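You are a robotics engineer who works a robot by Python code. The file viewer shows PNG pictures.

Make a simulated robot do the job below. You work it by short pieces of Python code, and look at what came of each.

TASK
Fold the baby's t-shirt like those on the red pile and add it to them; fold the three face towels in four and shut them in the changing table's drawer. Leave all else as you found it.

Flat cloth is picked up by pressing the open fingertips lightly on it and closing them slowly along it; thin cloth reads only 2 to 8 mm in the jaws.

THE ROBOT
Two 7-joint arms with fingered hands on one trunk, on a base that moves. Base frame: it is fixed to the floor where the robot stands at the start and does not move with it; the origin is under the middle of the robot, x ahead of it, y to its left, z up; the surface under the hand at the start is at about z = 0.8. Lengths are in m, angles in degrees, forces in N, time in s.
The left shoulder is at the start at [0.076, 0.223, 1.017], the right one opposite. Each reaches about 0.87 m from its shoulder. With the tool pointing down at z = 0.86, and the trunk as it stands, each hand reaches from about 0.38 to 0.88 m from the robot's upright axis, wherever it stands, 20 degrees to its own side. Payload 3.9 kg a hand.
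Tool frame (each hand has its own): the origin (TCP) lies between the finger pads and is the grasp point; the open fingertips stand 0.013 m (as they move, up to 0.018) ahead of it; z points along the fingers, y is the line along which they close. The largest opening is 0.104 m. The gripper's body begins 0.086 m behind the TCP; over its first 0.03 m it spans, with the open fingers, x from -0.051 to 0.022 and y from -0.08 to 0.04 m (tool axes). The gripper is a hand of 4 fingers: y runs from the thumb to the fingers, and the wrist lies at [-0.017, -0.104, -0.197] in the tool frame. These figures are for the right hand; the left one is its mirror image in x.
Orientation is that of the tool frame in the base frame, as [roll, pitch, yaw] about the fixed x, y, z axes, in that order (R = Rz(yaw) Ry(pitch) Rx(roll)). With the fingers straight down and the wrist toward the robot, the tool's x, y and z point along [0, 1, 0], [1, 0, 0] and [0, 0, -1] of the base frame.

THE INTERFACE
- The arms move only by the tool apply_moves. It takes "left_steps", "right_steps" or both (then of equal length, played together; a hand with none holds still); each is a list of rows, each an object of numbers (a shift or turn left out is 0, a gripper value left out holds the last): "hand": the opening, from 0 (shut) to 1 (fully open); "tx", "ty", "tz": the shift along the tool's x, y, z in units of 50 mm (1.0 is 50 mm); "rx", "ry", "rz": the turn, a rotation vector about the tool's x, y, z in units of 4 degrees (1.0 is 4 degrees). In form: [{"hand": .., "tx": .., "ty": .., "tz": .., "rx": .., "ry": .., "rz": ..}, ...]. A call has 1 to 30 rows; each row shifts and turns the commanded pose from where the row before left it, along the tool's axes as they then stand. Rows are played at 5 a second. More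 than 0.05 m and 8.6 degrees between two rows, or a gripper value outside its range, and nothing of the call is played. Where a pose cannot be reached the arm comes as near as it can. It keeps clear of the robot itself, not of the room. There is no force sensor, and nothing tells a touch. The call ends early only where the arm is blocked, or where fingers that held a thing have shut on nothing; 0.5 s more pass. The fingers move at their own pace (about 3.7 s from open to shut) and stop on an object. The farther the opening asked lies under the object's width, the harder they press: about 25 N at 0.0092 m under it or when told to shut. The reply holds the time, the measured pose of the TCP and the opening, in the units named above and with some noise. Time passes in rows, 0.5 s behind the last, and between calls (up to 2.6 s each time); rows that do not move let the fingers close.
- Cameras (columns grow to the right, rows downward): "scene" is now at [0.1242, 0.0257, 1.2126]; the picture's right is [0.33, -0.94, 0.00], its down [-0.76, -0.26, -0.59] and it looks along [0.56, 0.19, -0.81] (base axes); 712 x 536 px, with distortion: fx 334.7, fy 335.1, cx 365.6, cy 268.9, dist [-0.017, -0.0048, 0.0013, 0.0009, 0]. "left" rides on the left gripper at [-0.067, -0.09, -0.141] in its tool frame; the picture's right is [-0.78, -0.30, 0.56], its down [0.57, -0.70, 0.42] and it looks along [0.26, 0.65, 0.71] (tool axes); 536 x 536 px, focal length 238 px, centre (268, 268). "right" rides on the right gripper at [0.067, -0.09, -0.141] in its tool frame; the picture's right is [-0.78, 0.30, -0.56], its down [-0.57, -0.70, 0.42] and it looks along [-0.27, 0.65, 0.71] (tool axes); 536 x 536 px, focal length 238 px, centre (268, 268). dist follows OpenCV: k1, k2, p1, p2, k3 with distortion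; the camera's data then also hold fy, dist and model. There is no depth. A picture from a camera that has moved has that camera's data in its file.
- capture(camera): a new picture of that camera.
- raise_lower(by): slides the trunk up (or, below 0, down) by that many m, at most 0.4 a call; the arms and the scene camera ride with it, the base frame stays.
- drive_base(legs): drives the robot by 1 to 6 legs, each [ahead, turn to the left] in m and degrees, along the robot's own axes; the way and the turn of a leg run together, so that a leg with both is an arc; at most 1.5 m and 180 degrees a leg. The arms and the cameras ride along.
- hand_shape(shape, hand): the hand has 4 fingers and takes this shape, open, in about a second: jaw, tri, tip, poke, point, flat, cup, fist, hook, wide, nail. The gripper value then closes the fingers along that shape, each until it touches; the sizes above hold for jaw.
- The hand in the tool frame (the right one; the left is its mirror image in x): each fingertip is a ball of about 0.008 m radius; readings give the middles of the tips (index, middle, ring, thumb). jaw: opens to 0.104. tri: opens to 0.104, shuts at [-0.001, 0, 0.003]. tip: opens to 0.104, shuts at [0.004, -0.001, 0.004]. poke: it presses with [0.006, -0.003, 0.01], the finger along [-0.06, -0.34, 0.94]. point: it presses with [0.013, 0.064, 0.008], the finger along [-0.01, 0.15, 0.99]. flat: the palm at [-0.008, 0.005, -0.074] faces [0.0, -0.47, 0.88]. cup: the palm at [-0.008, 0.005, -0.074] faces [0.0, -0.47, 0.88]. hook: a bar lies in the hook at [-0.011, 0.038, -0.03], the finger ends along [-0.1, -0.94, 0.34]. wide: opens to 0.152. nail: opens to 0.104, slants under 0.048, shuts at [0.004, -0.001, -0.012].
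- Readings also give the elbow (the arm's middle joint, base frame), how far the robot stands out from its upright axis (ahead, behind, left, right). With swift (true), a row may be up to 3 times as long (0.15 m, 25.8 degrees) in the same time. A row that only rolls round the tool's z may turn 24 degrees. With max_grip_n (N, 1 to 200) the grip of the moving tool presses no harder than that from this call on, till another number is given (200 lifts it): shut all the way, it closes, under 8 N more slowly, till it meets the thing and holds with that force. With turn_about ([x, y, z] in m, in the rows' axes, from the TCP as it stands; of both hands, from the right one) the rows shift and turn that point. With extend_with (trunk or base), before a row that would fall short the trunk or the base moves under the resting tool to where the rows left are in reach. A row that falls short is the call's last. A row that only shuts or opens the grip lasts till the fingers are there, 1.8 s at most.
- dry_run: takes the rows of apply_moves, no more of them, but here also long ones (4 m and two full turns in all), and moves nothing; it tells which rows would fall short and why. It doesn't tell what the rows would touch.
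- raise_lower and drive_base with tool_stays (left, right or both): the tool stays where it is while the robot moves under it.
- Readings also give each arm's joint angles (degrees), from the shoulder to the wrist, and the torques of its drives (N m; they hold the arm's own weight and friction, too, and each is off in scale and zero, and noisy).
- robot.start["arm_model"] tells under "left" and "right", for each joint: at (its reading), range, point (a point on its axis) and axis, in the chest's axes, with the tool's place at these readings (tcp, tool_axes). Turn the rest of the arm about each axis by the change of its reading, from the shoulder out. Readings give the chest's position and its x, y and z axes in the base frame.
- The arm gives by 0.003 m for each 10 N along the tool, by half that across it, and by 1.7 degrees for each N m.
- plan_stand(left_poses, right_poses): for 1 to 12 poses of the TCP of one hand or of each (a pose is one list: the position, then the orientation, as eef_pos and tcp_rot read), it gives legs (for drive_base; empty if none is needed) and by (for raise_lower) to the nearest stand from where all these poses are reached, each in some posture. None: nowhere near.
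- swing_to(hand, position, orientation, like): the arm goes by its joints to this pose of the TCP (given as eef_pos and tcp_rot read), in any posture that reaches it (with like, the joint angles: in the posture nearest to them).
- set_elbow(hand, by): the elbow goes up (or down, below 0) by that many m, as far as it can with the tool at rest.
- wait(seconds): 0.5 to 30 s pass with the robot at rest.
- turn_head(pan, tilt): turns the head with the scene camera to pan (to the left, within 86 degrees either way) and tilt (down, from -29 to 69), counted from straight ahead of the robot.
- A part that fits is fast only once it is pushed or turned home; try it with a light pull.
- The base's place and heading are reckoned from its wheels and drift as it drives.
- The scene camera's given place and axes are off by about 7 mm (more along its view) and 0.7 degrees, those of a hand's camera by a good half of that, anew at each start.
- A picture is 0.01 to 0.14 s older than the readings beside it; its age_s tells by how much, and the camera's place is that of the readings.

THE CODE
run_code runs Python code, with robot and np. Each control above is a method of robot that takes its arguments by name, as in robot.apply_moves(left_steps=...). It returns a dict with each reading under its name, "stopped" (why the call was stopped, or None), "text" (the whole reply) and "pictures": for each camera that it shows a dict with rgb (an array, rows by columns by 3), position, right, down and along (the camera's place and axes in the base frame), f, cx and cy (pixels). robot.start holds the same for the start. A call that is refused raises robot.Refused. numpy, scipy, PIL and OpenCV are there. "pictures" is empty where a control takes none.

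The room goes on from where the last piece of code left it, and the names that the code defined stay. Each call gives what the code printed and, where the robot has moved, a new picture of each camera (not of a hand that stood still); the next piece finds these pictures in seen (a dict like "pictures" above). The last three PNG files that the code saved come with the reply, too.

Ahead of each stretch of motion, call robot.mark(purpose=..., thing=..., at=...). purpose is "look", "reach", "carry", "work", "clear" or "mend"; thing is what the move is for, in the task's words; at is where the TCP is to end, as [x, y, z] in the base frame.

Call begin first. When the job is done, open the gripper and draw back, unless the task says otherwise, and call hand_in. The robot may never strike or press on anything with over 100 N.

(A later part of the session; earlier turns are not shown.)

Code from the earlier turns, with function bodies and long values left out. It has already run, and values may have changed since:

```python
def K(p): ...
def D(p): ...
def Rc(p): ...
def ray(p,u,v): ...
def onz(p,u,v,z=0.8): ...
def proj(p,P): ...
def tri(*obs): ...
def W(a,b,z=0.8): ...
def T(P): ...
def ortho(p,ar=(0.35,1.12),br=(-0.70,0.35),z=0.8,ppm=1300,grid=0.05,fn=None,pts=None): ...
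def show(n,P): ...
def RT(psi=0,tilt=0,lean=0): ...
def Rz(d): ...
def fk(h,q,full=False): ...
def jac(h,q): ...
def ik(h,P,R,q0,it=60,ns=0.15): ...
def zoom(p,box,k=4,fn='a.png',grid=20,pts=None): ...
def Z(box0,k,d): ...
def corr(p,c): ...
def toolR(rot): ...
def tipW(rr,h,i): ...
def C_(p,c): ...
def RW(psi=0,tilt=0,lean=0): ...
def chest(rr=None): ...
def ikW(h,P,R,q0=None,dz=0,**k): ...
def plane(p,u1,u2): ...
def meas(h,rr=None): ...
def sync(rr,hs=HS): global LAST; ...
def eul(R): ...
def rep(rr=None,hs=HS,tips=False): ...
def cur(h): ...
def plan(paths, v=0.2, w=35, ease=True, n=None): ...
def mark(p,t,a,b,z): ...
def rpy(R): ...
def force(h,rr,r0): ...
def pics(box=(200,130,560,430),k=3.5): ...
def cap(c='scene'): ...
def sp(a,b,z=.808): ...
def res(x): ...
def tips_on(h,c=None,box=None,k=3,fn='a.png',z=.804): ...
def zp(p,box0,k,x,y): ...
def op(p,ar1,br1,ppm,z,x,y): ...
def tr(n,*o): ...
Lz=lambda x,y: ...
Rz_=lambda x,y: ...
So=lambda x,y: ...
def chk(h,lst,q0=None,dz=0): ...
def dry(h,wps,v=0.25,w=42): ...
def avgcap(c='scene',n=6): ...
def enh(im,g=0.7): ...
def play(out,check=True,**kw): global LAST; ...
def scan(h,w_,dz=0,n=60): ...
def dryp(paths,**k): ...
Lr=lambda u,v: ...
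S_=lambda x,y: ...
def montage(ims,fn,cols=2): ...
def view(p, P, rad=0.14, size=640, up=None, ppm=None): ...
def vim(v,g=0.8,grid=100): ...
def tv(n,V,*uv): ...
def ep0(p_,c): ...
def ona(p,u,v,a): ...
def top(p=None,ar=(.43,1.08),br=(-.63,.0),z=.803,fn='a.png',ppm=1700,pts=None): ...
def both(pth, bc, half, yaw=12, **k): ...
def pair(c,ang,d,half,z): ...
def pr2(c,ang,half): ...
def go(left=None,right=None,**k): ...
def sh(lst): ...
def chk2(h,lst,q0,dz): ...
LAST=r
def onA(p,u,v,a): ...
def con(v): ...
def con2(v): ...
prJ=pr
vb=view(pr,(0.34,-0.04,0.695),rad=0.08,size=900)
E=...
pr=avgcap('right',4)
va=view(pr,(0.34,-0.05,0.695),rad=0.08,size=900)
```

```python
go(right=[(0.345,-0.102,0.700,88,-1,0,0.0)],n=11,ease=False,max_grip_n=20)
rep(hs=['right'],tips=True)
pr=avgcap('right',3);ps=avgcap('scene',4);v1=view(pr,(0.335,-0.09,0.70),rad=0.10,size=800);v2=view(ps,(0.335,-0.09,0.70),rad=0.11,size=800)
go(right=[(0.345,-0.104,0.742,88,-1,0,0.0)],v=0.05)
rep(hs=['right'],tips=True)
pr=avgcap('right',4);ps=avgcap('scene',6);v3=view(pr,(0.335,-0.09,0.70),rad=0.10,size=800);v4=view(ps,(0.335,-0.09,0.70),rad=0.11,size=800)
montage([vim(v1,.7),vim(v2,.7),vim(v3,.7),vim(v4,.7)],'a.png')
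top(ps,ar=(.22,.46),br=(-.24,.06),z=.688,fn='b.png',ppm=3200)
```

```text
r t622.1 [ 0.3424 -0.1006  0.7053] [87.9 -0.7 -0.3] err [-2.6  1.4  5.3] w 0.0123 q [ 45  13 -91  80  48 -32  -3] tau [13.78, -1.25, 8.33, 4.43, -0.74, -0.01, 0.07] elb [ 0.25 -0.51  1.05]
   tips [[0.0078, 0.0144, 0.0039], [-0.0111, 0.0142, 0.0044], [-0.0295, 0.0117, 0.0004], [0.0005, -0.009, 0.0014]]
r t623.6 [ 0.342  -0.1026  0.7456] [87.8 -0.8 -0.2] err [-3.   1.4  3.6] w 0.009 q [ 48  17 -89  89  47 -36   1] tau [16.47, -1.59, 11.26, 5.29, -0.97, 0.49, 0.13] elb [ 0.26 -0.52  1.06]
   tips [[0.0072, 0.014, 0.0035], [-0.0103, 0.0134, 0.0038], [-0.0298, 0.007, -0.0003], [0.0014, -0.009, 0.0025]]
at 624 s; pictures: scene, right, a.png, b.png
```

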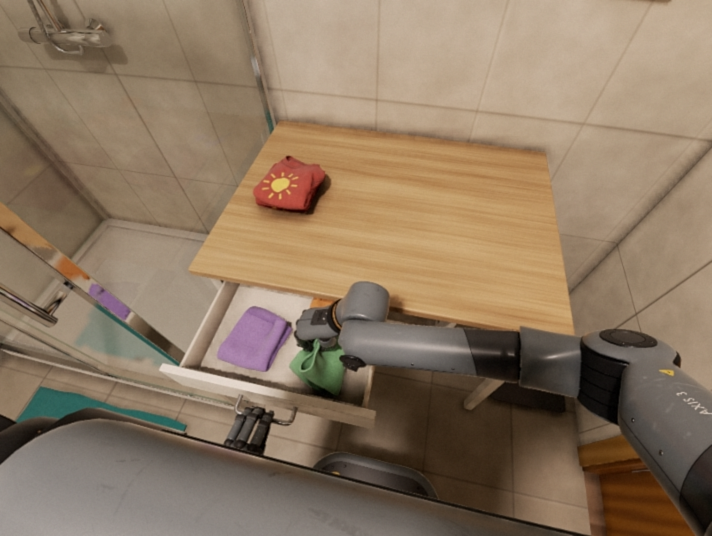

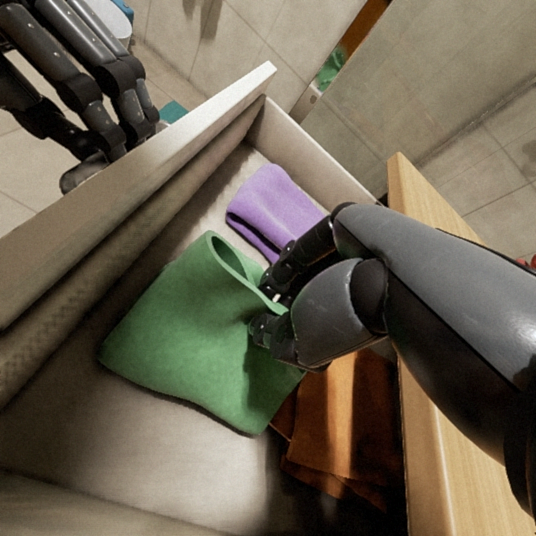

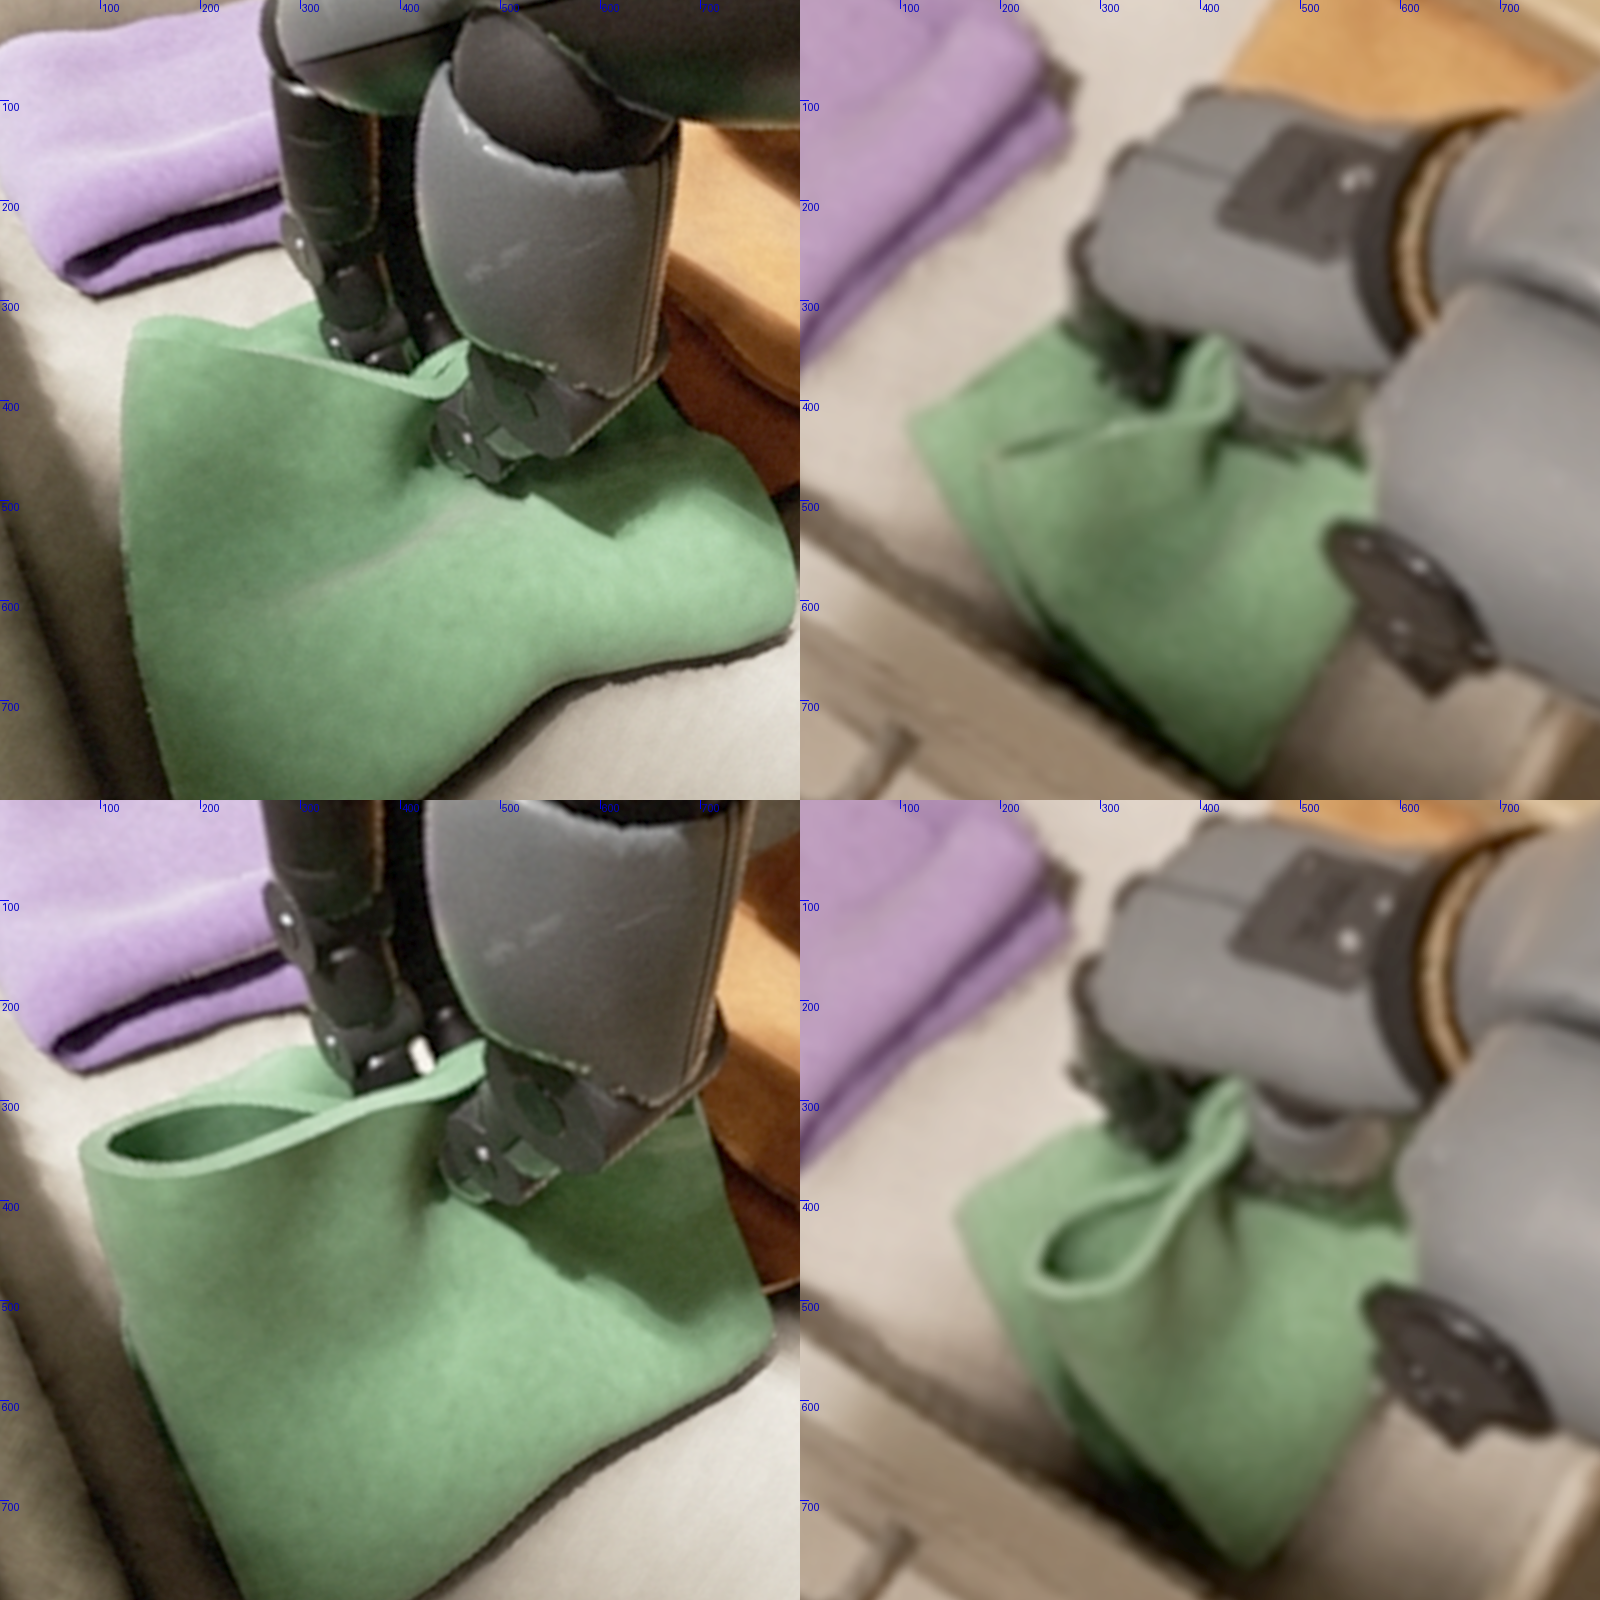

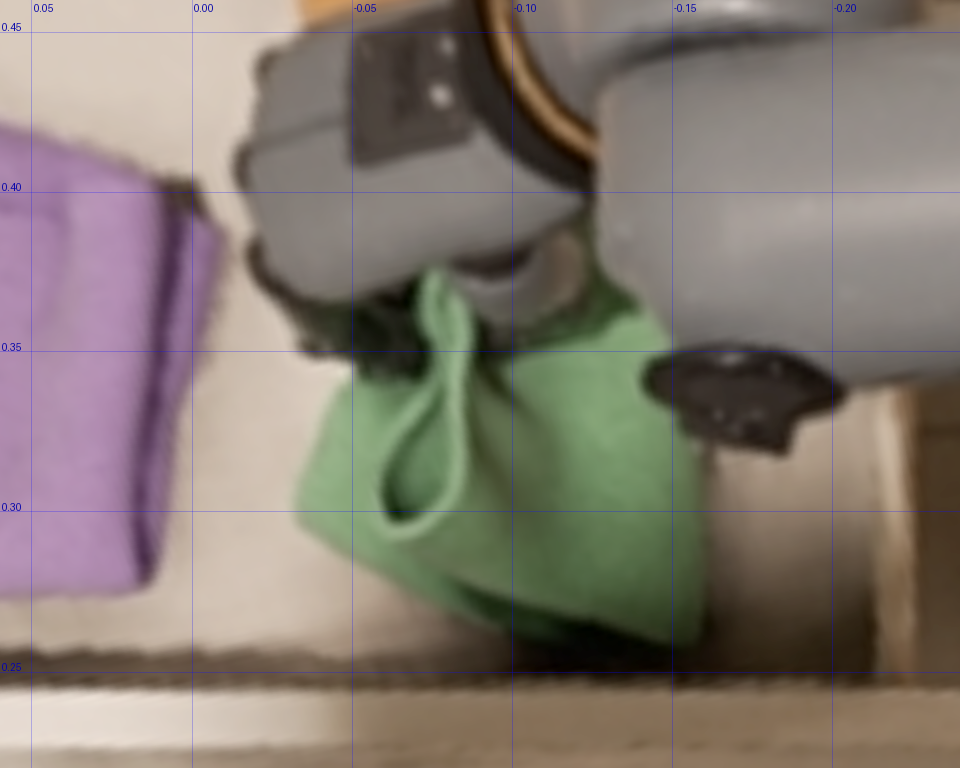

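```python
mark('mend','green face towel',0.345,-0.075,0.703)
go(right=[(0.345,-0.088,0.741,88,-1,0,0.0),(0.345,-0.074,0.728,88,-1,0,0.0),(0.345,-0.074,0.7045,88,-1,0,0.0)],v=0.035)
rep(hs=['right'],tips=True)
pr=avgcap('right',3);ps=avgcap('scene',5);v1=view(pr,(0.335,-0.08,0.70),rad=0.10,size=800);v2=view(ps,(0.335,-0.08,0.70),rad=0.11,size=800)
montage([vim(v1,.7),vim(v2,.7)],'a.png')
top(ps,ar=(.22,.46),br=(-.24,.06),z=.688,fn='b.png',ppm=3200)
```

```text
r t626.0 [ 0.3419 -0.0722  0.7096] [87.9 -0.8 -0.2] err [-3.1  1.8  5.1] w 0.009 q [ 47   8 -91  76  49 -32  -2] tau [13.19, -2.11, 8.47, 4.31, -0.9, 0.24, 0.17] elb [ 0.25 -0.48  1.05]
   tips [[0.0072, 0.014, 0.0035], [-0.0103, 0.0134, 0.0038], [-0.0298, 0.007, -0.0003], [0.0015, -0.0085, 0.0012]]
at 626 s; pictures: scene, right, a.png, b.png
```

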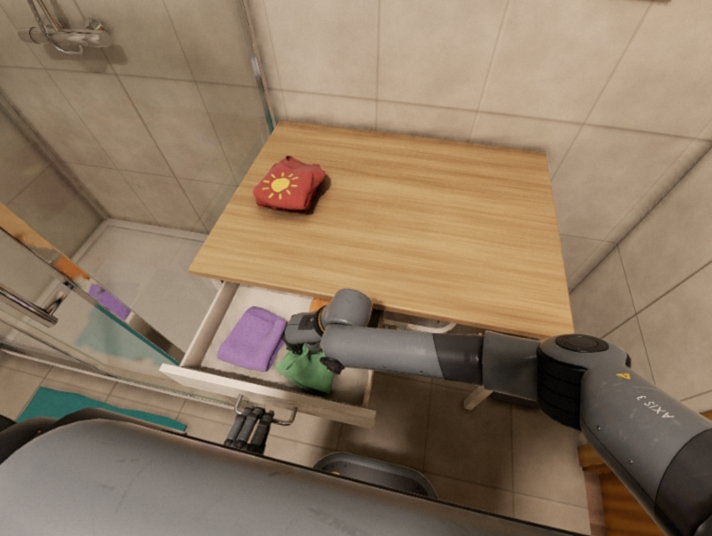

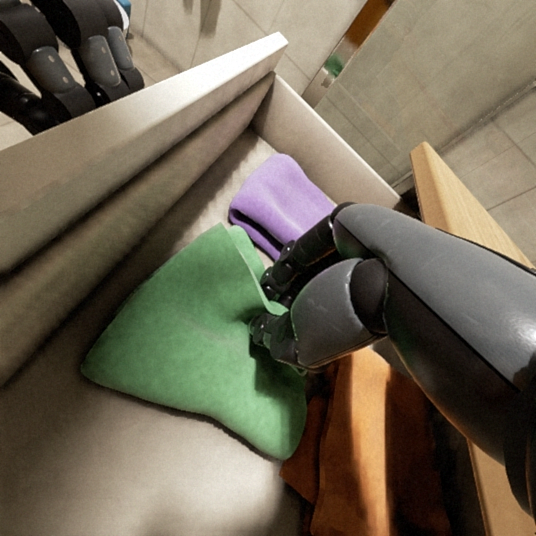

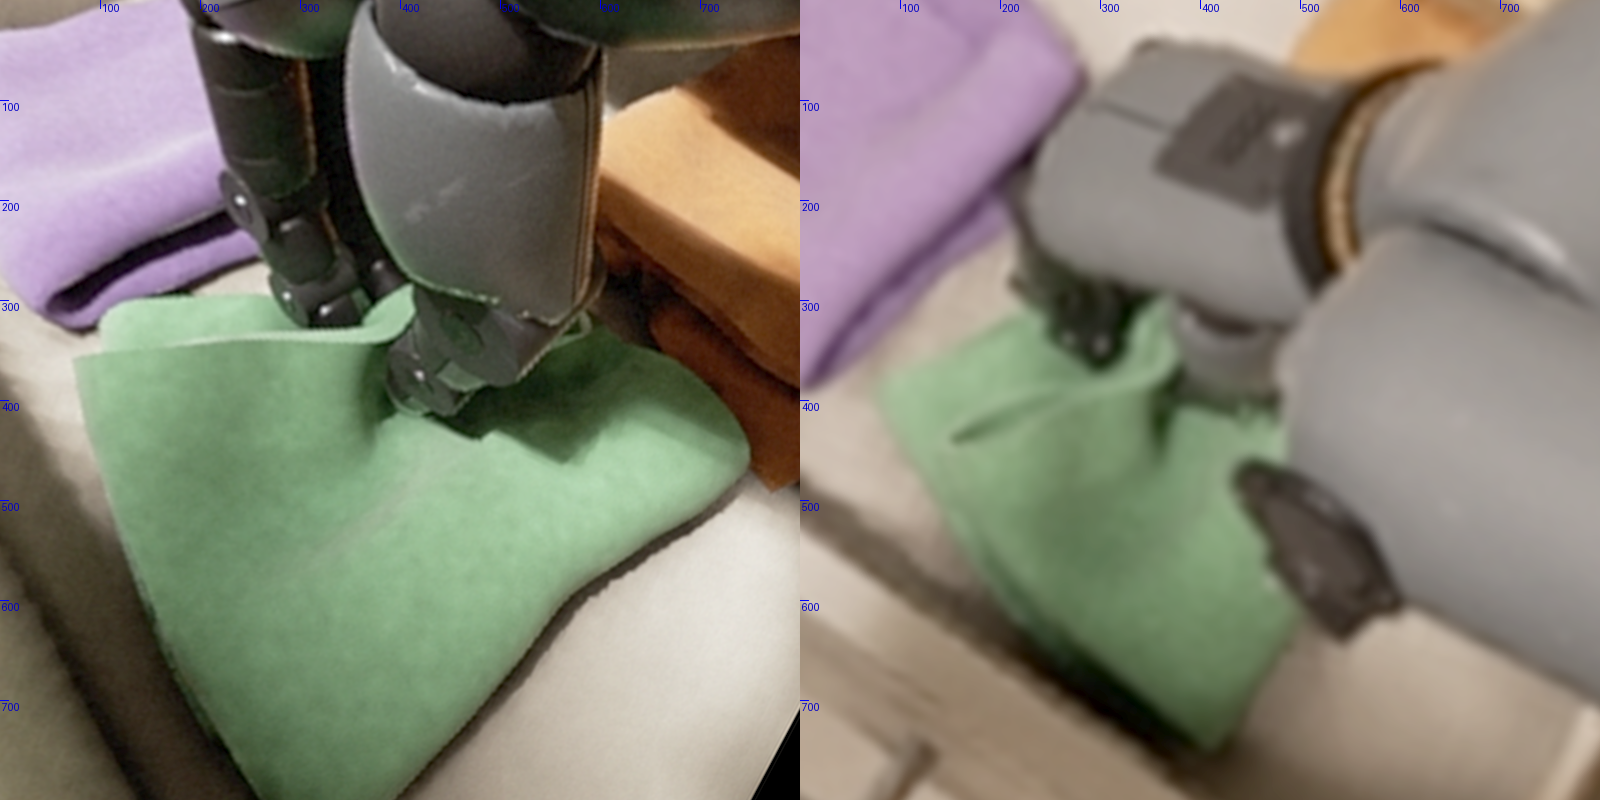

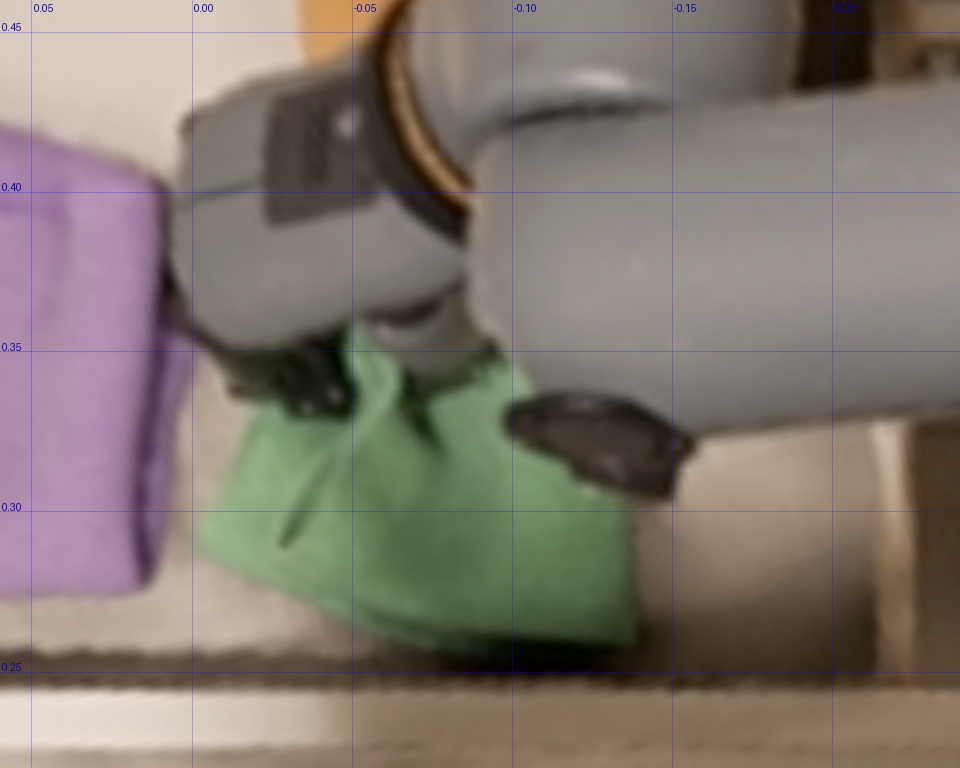

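```python
go(right=[(0.343,-0.078,0.702,89,-1,0,0.0),(0.340,-0.097,0.702,92,-1,0,0.0)],v=0.05)
go(right=[(0.339,-0.068,0.7005,92,1,0,0.58)],n=9,ease=False)
rep(hs=['right'],tips=True)
mark('clear','green face towel',0.335,-0.21,0.85)
go(right=[(0.339,-0.066,0.74,91,3,0,0.6),(0.337,-0.12,0.80,86,6,0,0.55),(0.335,-0.21,0.85,80,8,0,0.5)],v=0.14)
rep(hs=['right'])
ps=avgcap('scene',8);pr=avgcap('right',8)
va=view(pr,(0.33,-0.09,0.70),rad=0.105,size=900);vb=view(ps,(0.33,-0.09,0.70),rad=0.105,size=900)
montage([vim(va,.6),vim(vb,.7),vim(con2(va),1),vim(con2(vb),1)],'a.png')
montage([enh(ortho(pr,ar=(.22,.5),br=(-.24,.2),z=.695,ppm=2400),.7),enh(ortho(ps,ar=(.22,.5),br=(-.24,.2),z=.695,ppm=2400),.7)],'b.png',cols=1)
```

```text
r t629.6 [ 0.336  -0.0666  0.705 ] [92.1  1.  -0.1] err [-3.   1.4  4.5] w 0.066 q [ 48   7 -92  74  56 -30 -10] tau [13.74, -1.83, 8.32, 3.7, -0.69, 0.18, 0.1] elb [ 0.25 -0.47  1.06]
   tips [[0.0102, 0.0371, 0.0036], [-0.0114, 0.0372, 0.0041], [-0.0338, 0.0379, -0.0002], [0.0001, -0.0467, 0.0013]]
r t631.9 [ 0.3321 -0.21    0.854 ] [80.1  8.1 -0.4] err [-2.9 -0.   4. ] w 0.0516 q [ 40  48 -80 124  39 -36   9] tau [13.75, 1.04, 10.17, 5.76, -1.02, 0.57, 0.13] elb [ 0.22 -0.67  1.1 ]
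at 632 s; pictures: scene, right, a.png, b.png
```

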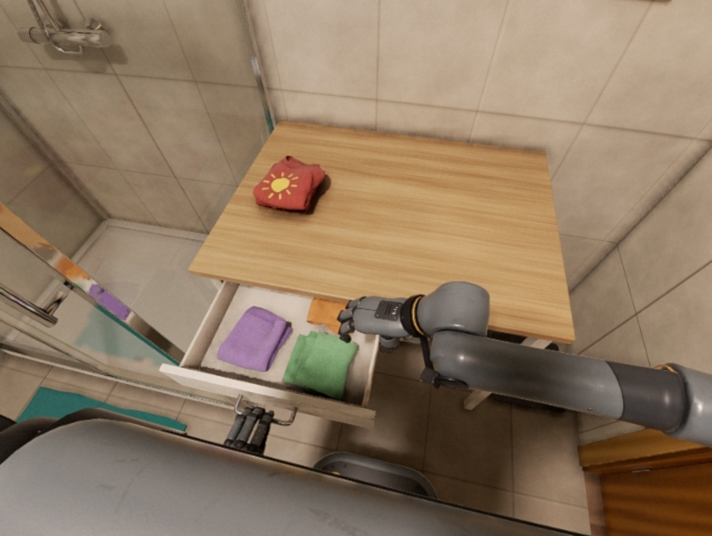

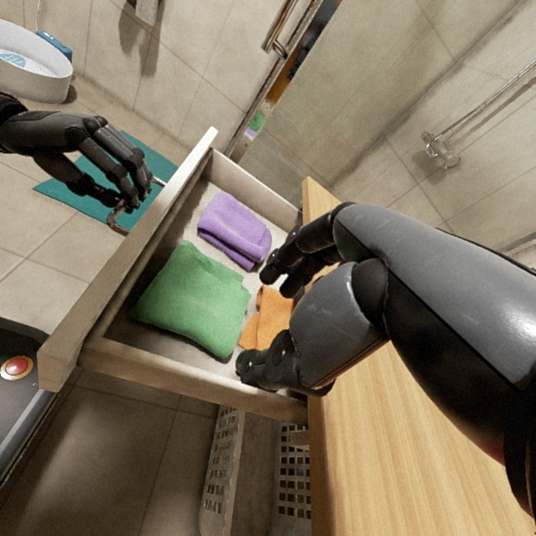

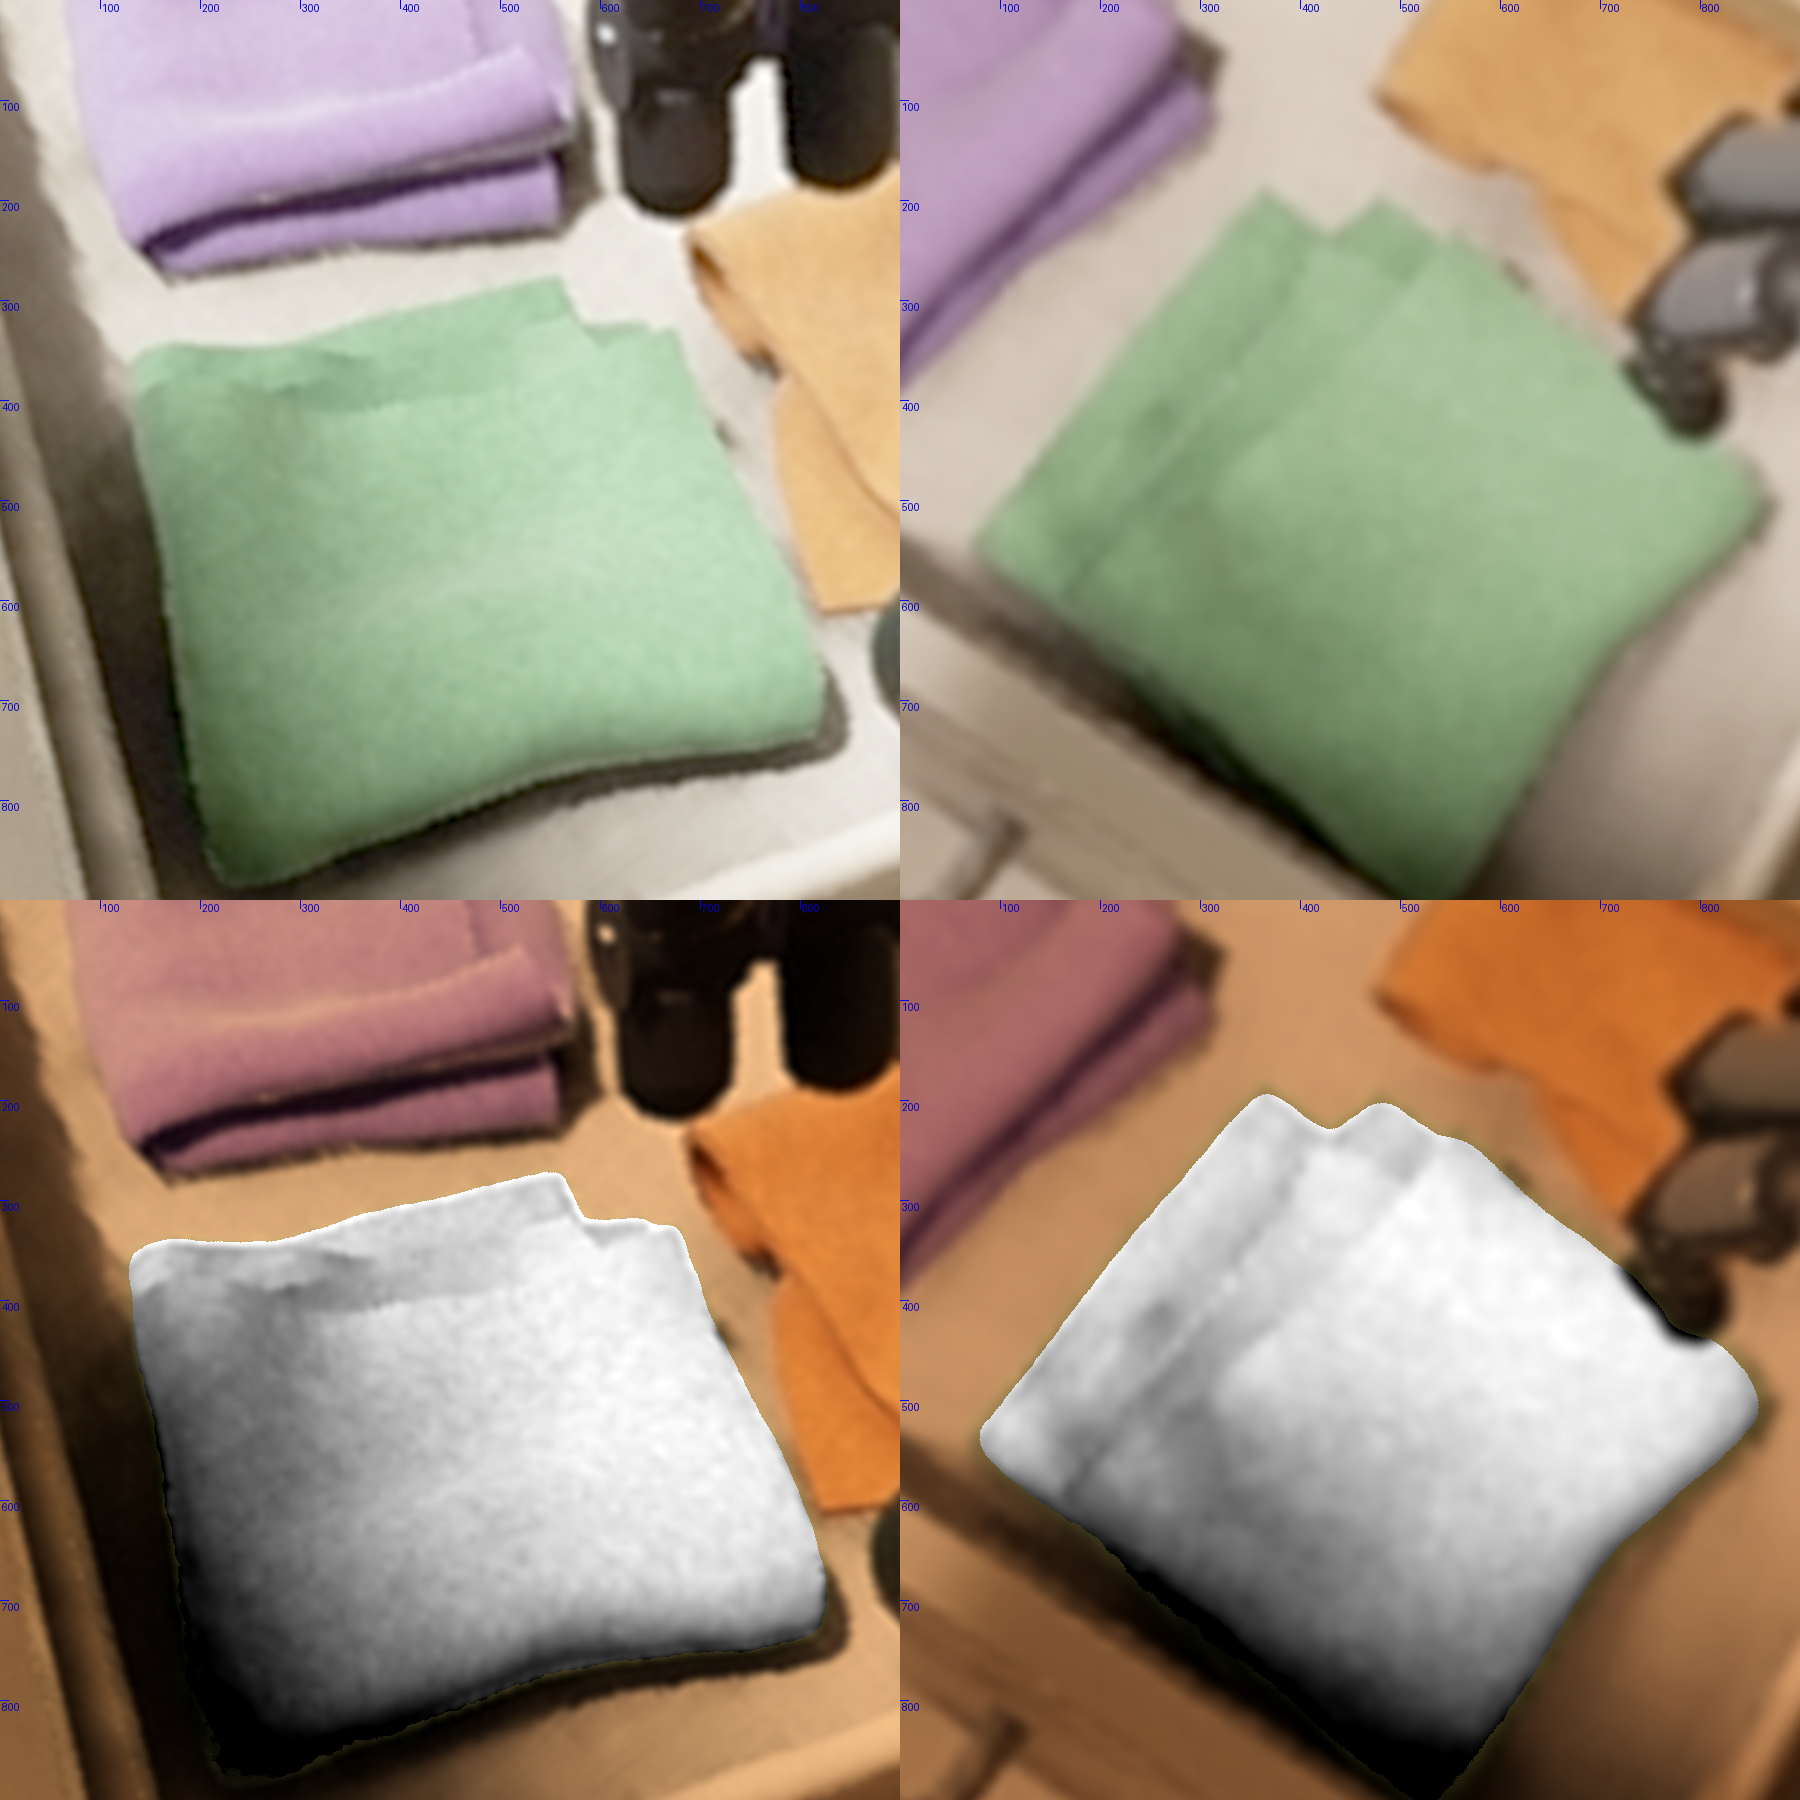

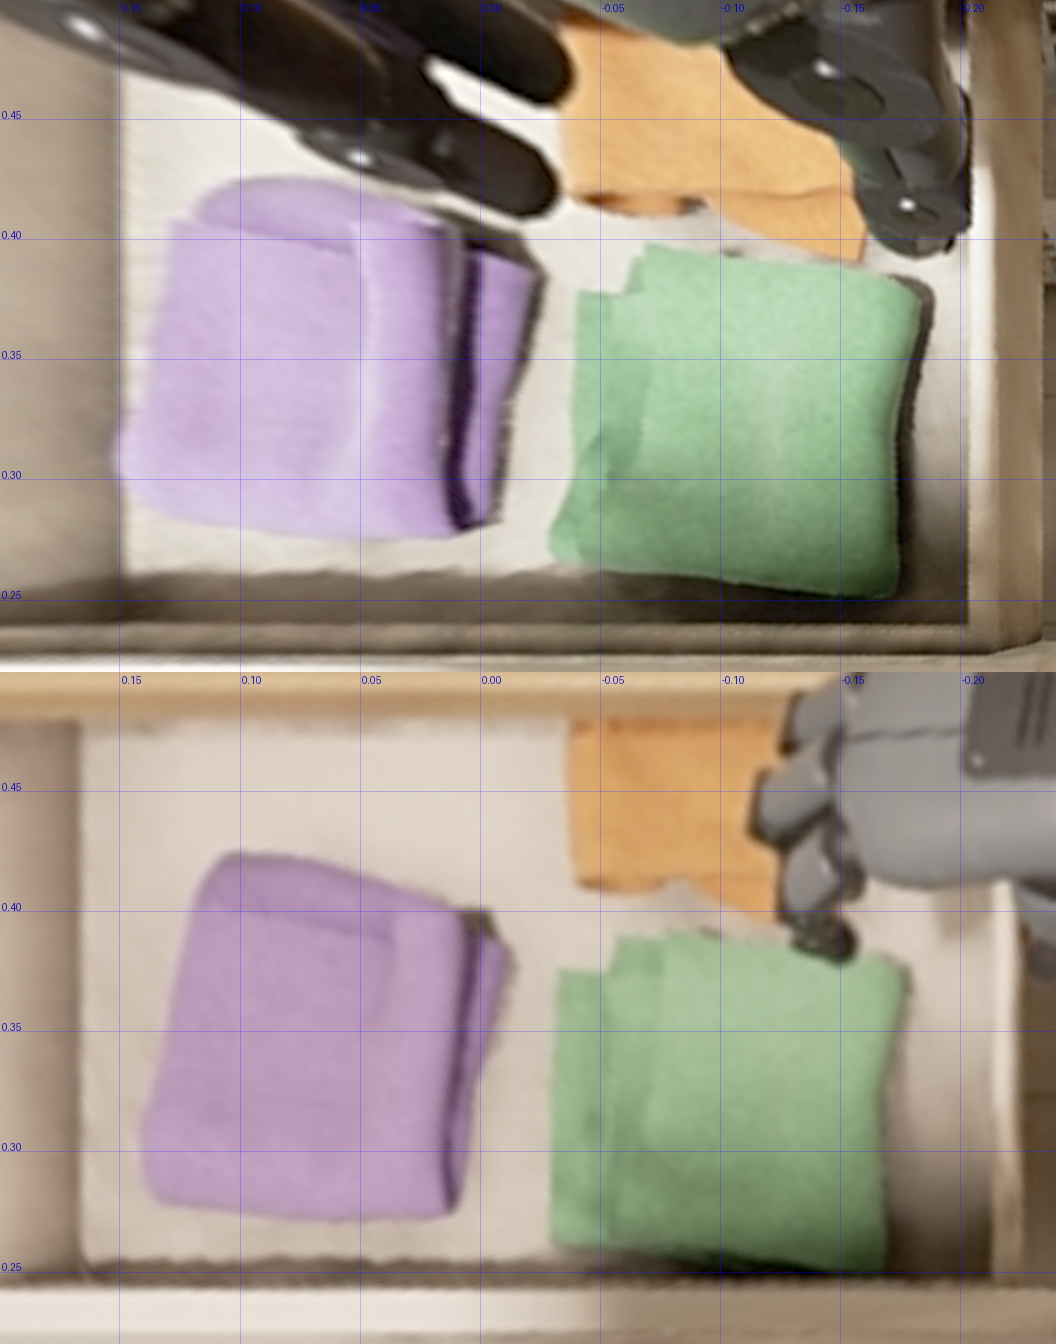

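```python
V=[va,vb]
c4=tv('L4',V,(558,278),(363,188));c1=tv('L1',V,(675,330),(555,232));c3=tv('L3',V,(640,325),(480,200));c2=tv('L2',V,(578,315),(415,232));n1=tv('topNL',V,(138,395),(165,590));n2=tv('lowNL',V,(130,362),(75,540))
print(np.linalg.norm((c1-c4)[:2]),np.linalg.norm(c1-c4))
dryp({'right':[(0.327,-0.10,0.79,88,-5,0,0.6),(0.327,-0.065,0.74,90,-8,0,0.62),(0.327,-0.065,0.694,90,-8,0,0.62),(0.327,-0.093,0.697,90,-8,0,0.6),(0.327,-0.15,0.78,90,-15,0,0.6),(0.327,-0.088,0.708,90,-30,-3,0.6),(0.327,-0.06,0.70,90,-8,0,0.6)]},v=0.2)
```

```text
L4 [ 0.3834 -0.0284  0.6799] [0.0018 0.0018]
L1 [ 0.3891 -0.0813  0.7088] [0.0022 0.0022]
L3 [ 0.3957 -0.0549  0.6828] [0.0015 0.0015]
L2 [ 0.3801 -0.047   0.684 ] [0.0025 0.0025]
topNL [ 0.2637 -0.0579  0.7105] [0.0017 0.0017]
lowNL [ 0.2659 -0.0282  0.6908] [0.0014 0.0014]
0.0531350304584236 0.06052437463311937
20 every row is in reach
at 632 s; pictures: scene
```

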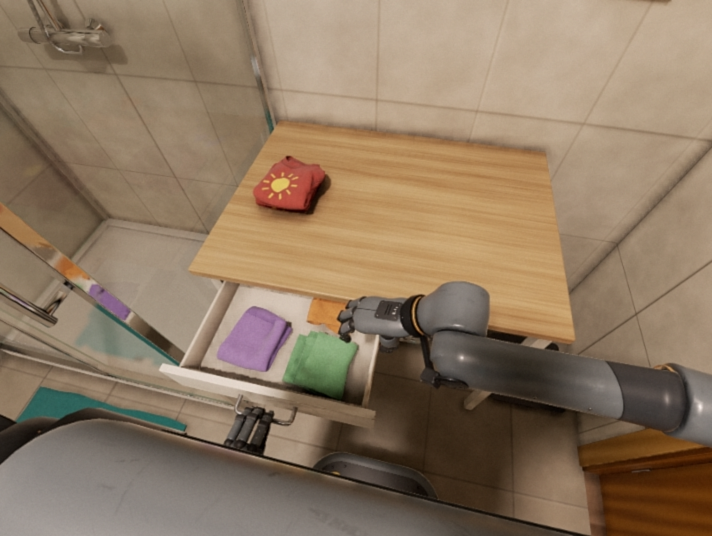

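```python
mark('mend','green face towel',0.327,-0.068,0.695)
go(right=[(0.33,-0.115,0.80,87,-3,0,0.6),(0.329,-0.069,0.742,90,-8,0,0.64),(0.329,-0.068,0.6945,90,-8,0,0.64)],v=0.13)
rep(hs=['right'],tips=True)
print([T(tipW(LAST,'right',i)).round(4) for i in range(4)])
pr=avgcap('right',4);va=view(pr,(0.33,-0.06,0.695),rad=0.085,size=900)
montage([vim(va,.7),vim(con2(va),1)],'a.png')
```

```text
r t634.2 [ 0.3259 -0.0663  0.7004] [90.2 -8.  -0.2] err [-3.1  1.7  5.9] w 0.0654 q [ 48   2 -92  72  50 -40  -3] tau [11.73, -3.76, 7.12, 3.7, -0.75, 0.33, 0.18] elb [ 0.25 -0.45  1.05]
   tips [[0.0108, 0.0403, 0.0041], [-0.0112, 0.0405, 0.0039], [-0.0328, 0.0411, 0.0009], [0.0007, -0.0436, 0.0027]]
[array([ 0.315 , -0.027 ,  0.6907]), array([ 0.337 , -0.0267,  0.6909]), array([ 0.3585, -0.0256,  0.6939]), array([ 0.3254, -0.1099,  0.7038])]
at 634 s; pictures: scene, right, a.png
```

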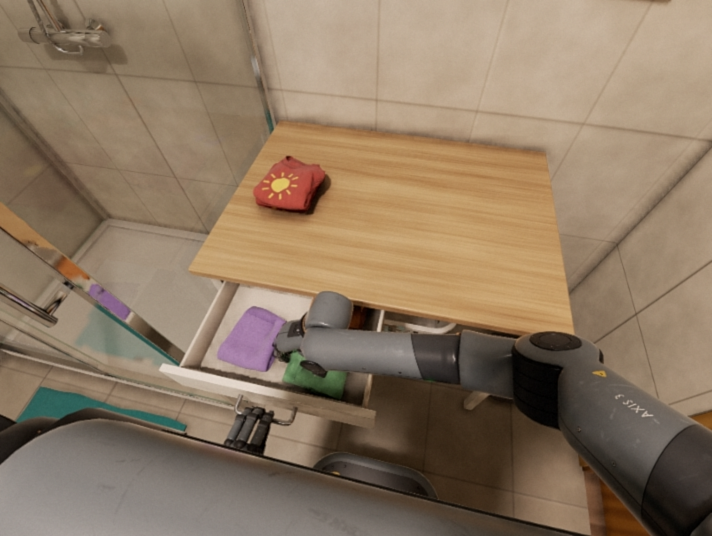

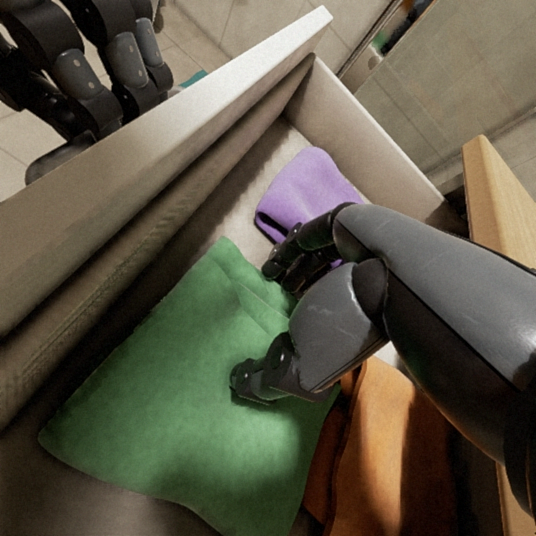

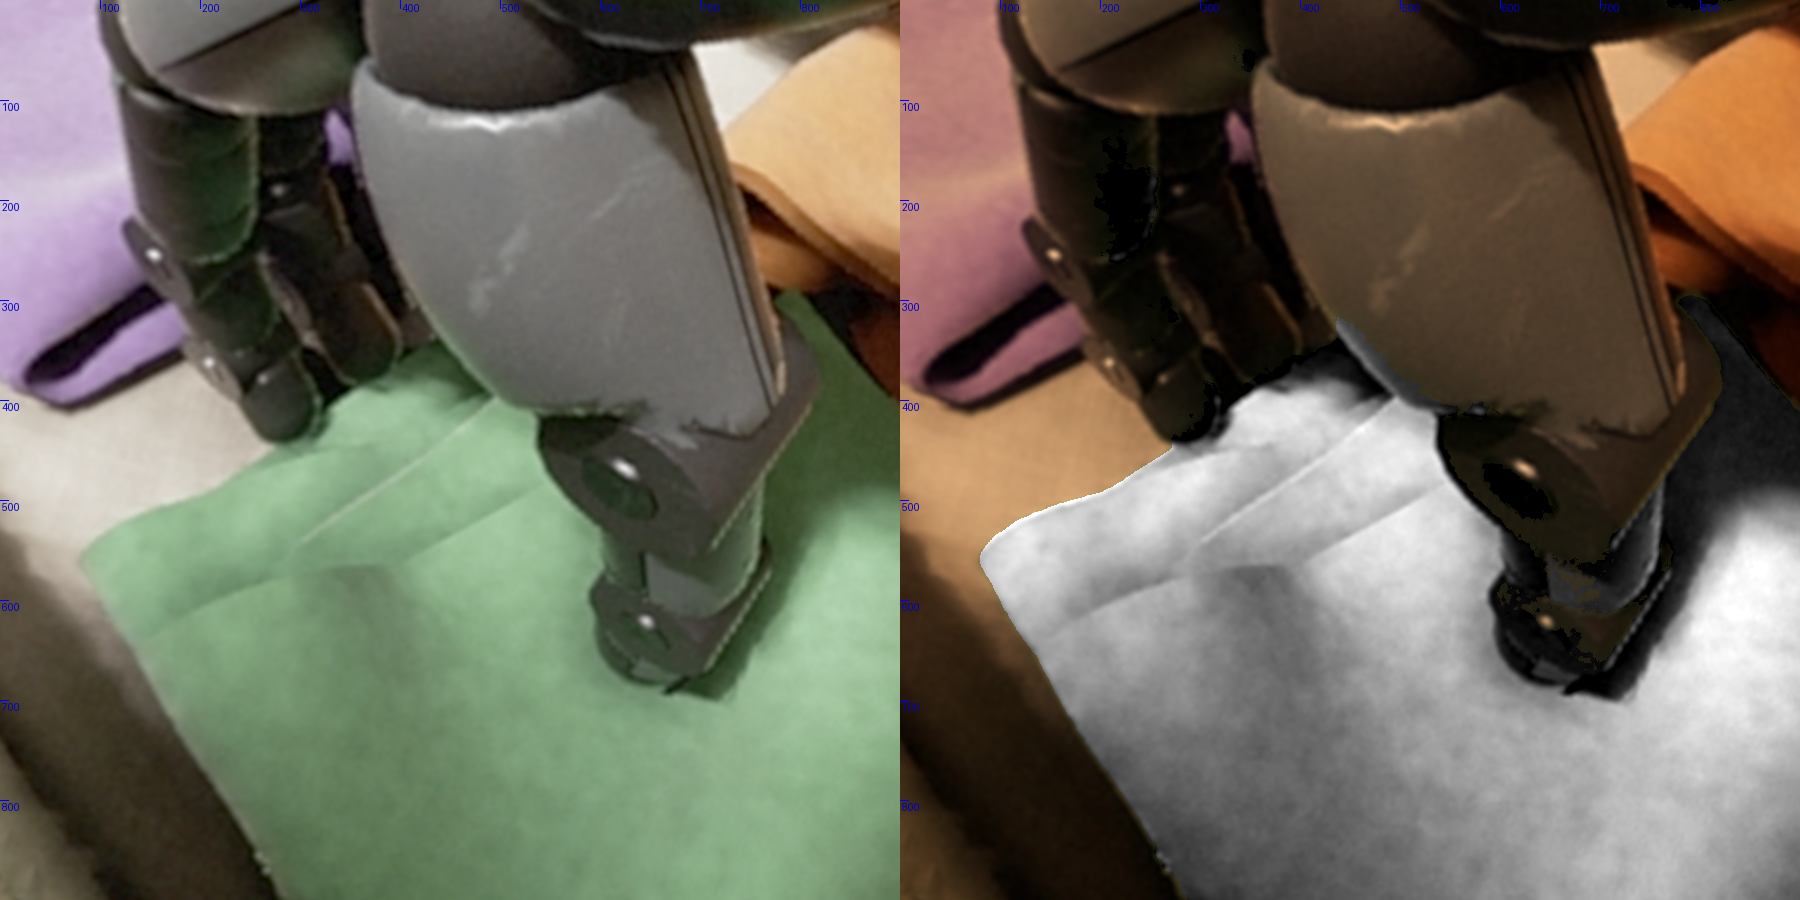

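```python
go(right=[(0.329,-0.085,0.6935,90,-10,0,0.30),(0.329,-0.096,0.6955,90,-10,0,0.0)],n=12,ease=False,max_grip_n=20)
rep(hs=['right'],tips=True)
pr=avgcap('right',3);ps=avgcap('scene',4);v1=view(pr,(0.325,-0.10,0.70),rad=0.10,size=800);v2=view(ps,(0.325,-0.10,0.70),rad=0.11,size=800)
go(right=[(0.329,-0.104,0.73,90,-12,0,0.0),(0.329,-0.125,0.765,90,-14,0,0.0),(0.329,-0.145,0.79,90,-14,0,0.0)],v=0.07)
rep(hs=['right'],tips=True)
pr=avgcap('right',4);ps=avgcap('scene',6);v3=view(pr,(0.325,-0.145,0.76),rad=0.10,size=800);v4=view(ps,(0.325,-0.145,0.76),rad=0.11,size=800)
montage([vim(v1,.7),vim(v2,.7),vim(v3,.7),vim(v4,.7)],'a.png')
```

```text
r t637.2 [ 0.3261 -0.0932  0.7013] [90.  -9.6 -0.3] err [-2.9  2.8  5.8] w 0.0189 q [ 48   7 -93  77  49 -41   0] tau [11.91, -1.21, 6.8, 3.02, -0.74, -0.34, 0.07] elb [ 0.25 -0.47  1.06]
   tips [[0.0081, 0.0167, 0.0034], [-0.0107, 0.0182, 0.0027], [-0.0304, 0.015, 0.0007], [0.0003, -0.0108, 0.0007]]
r t639.5 [ 0.3259 -0.1441  0.794 ] [ 89.9 -13.9  -0.1] err [-3.1  0.9  4. ] w 0.0111 q [ 54  21 -88 101  50 -56   5] tau [16.5, -1.44, 11.7, 4.45, -1.01, 0.24, 0.11] elb [ 0.28 -0.54  1.09]
   tips [[0.0074, 0.0139, 0.0038], [-0.0114, 0.0157, 0.0045], [-0.0298, 0.0092, -0.0003], [-0.0002, -0.0124, 0.0026]]
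at 640 s; pictures: scene, right, a.png
```

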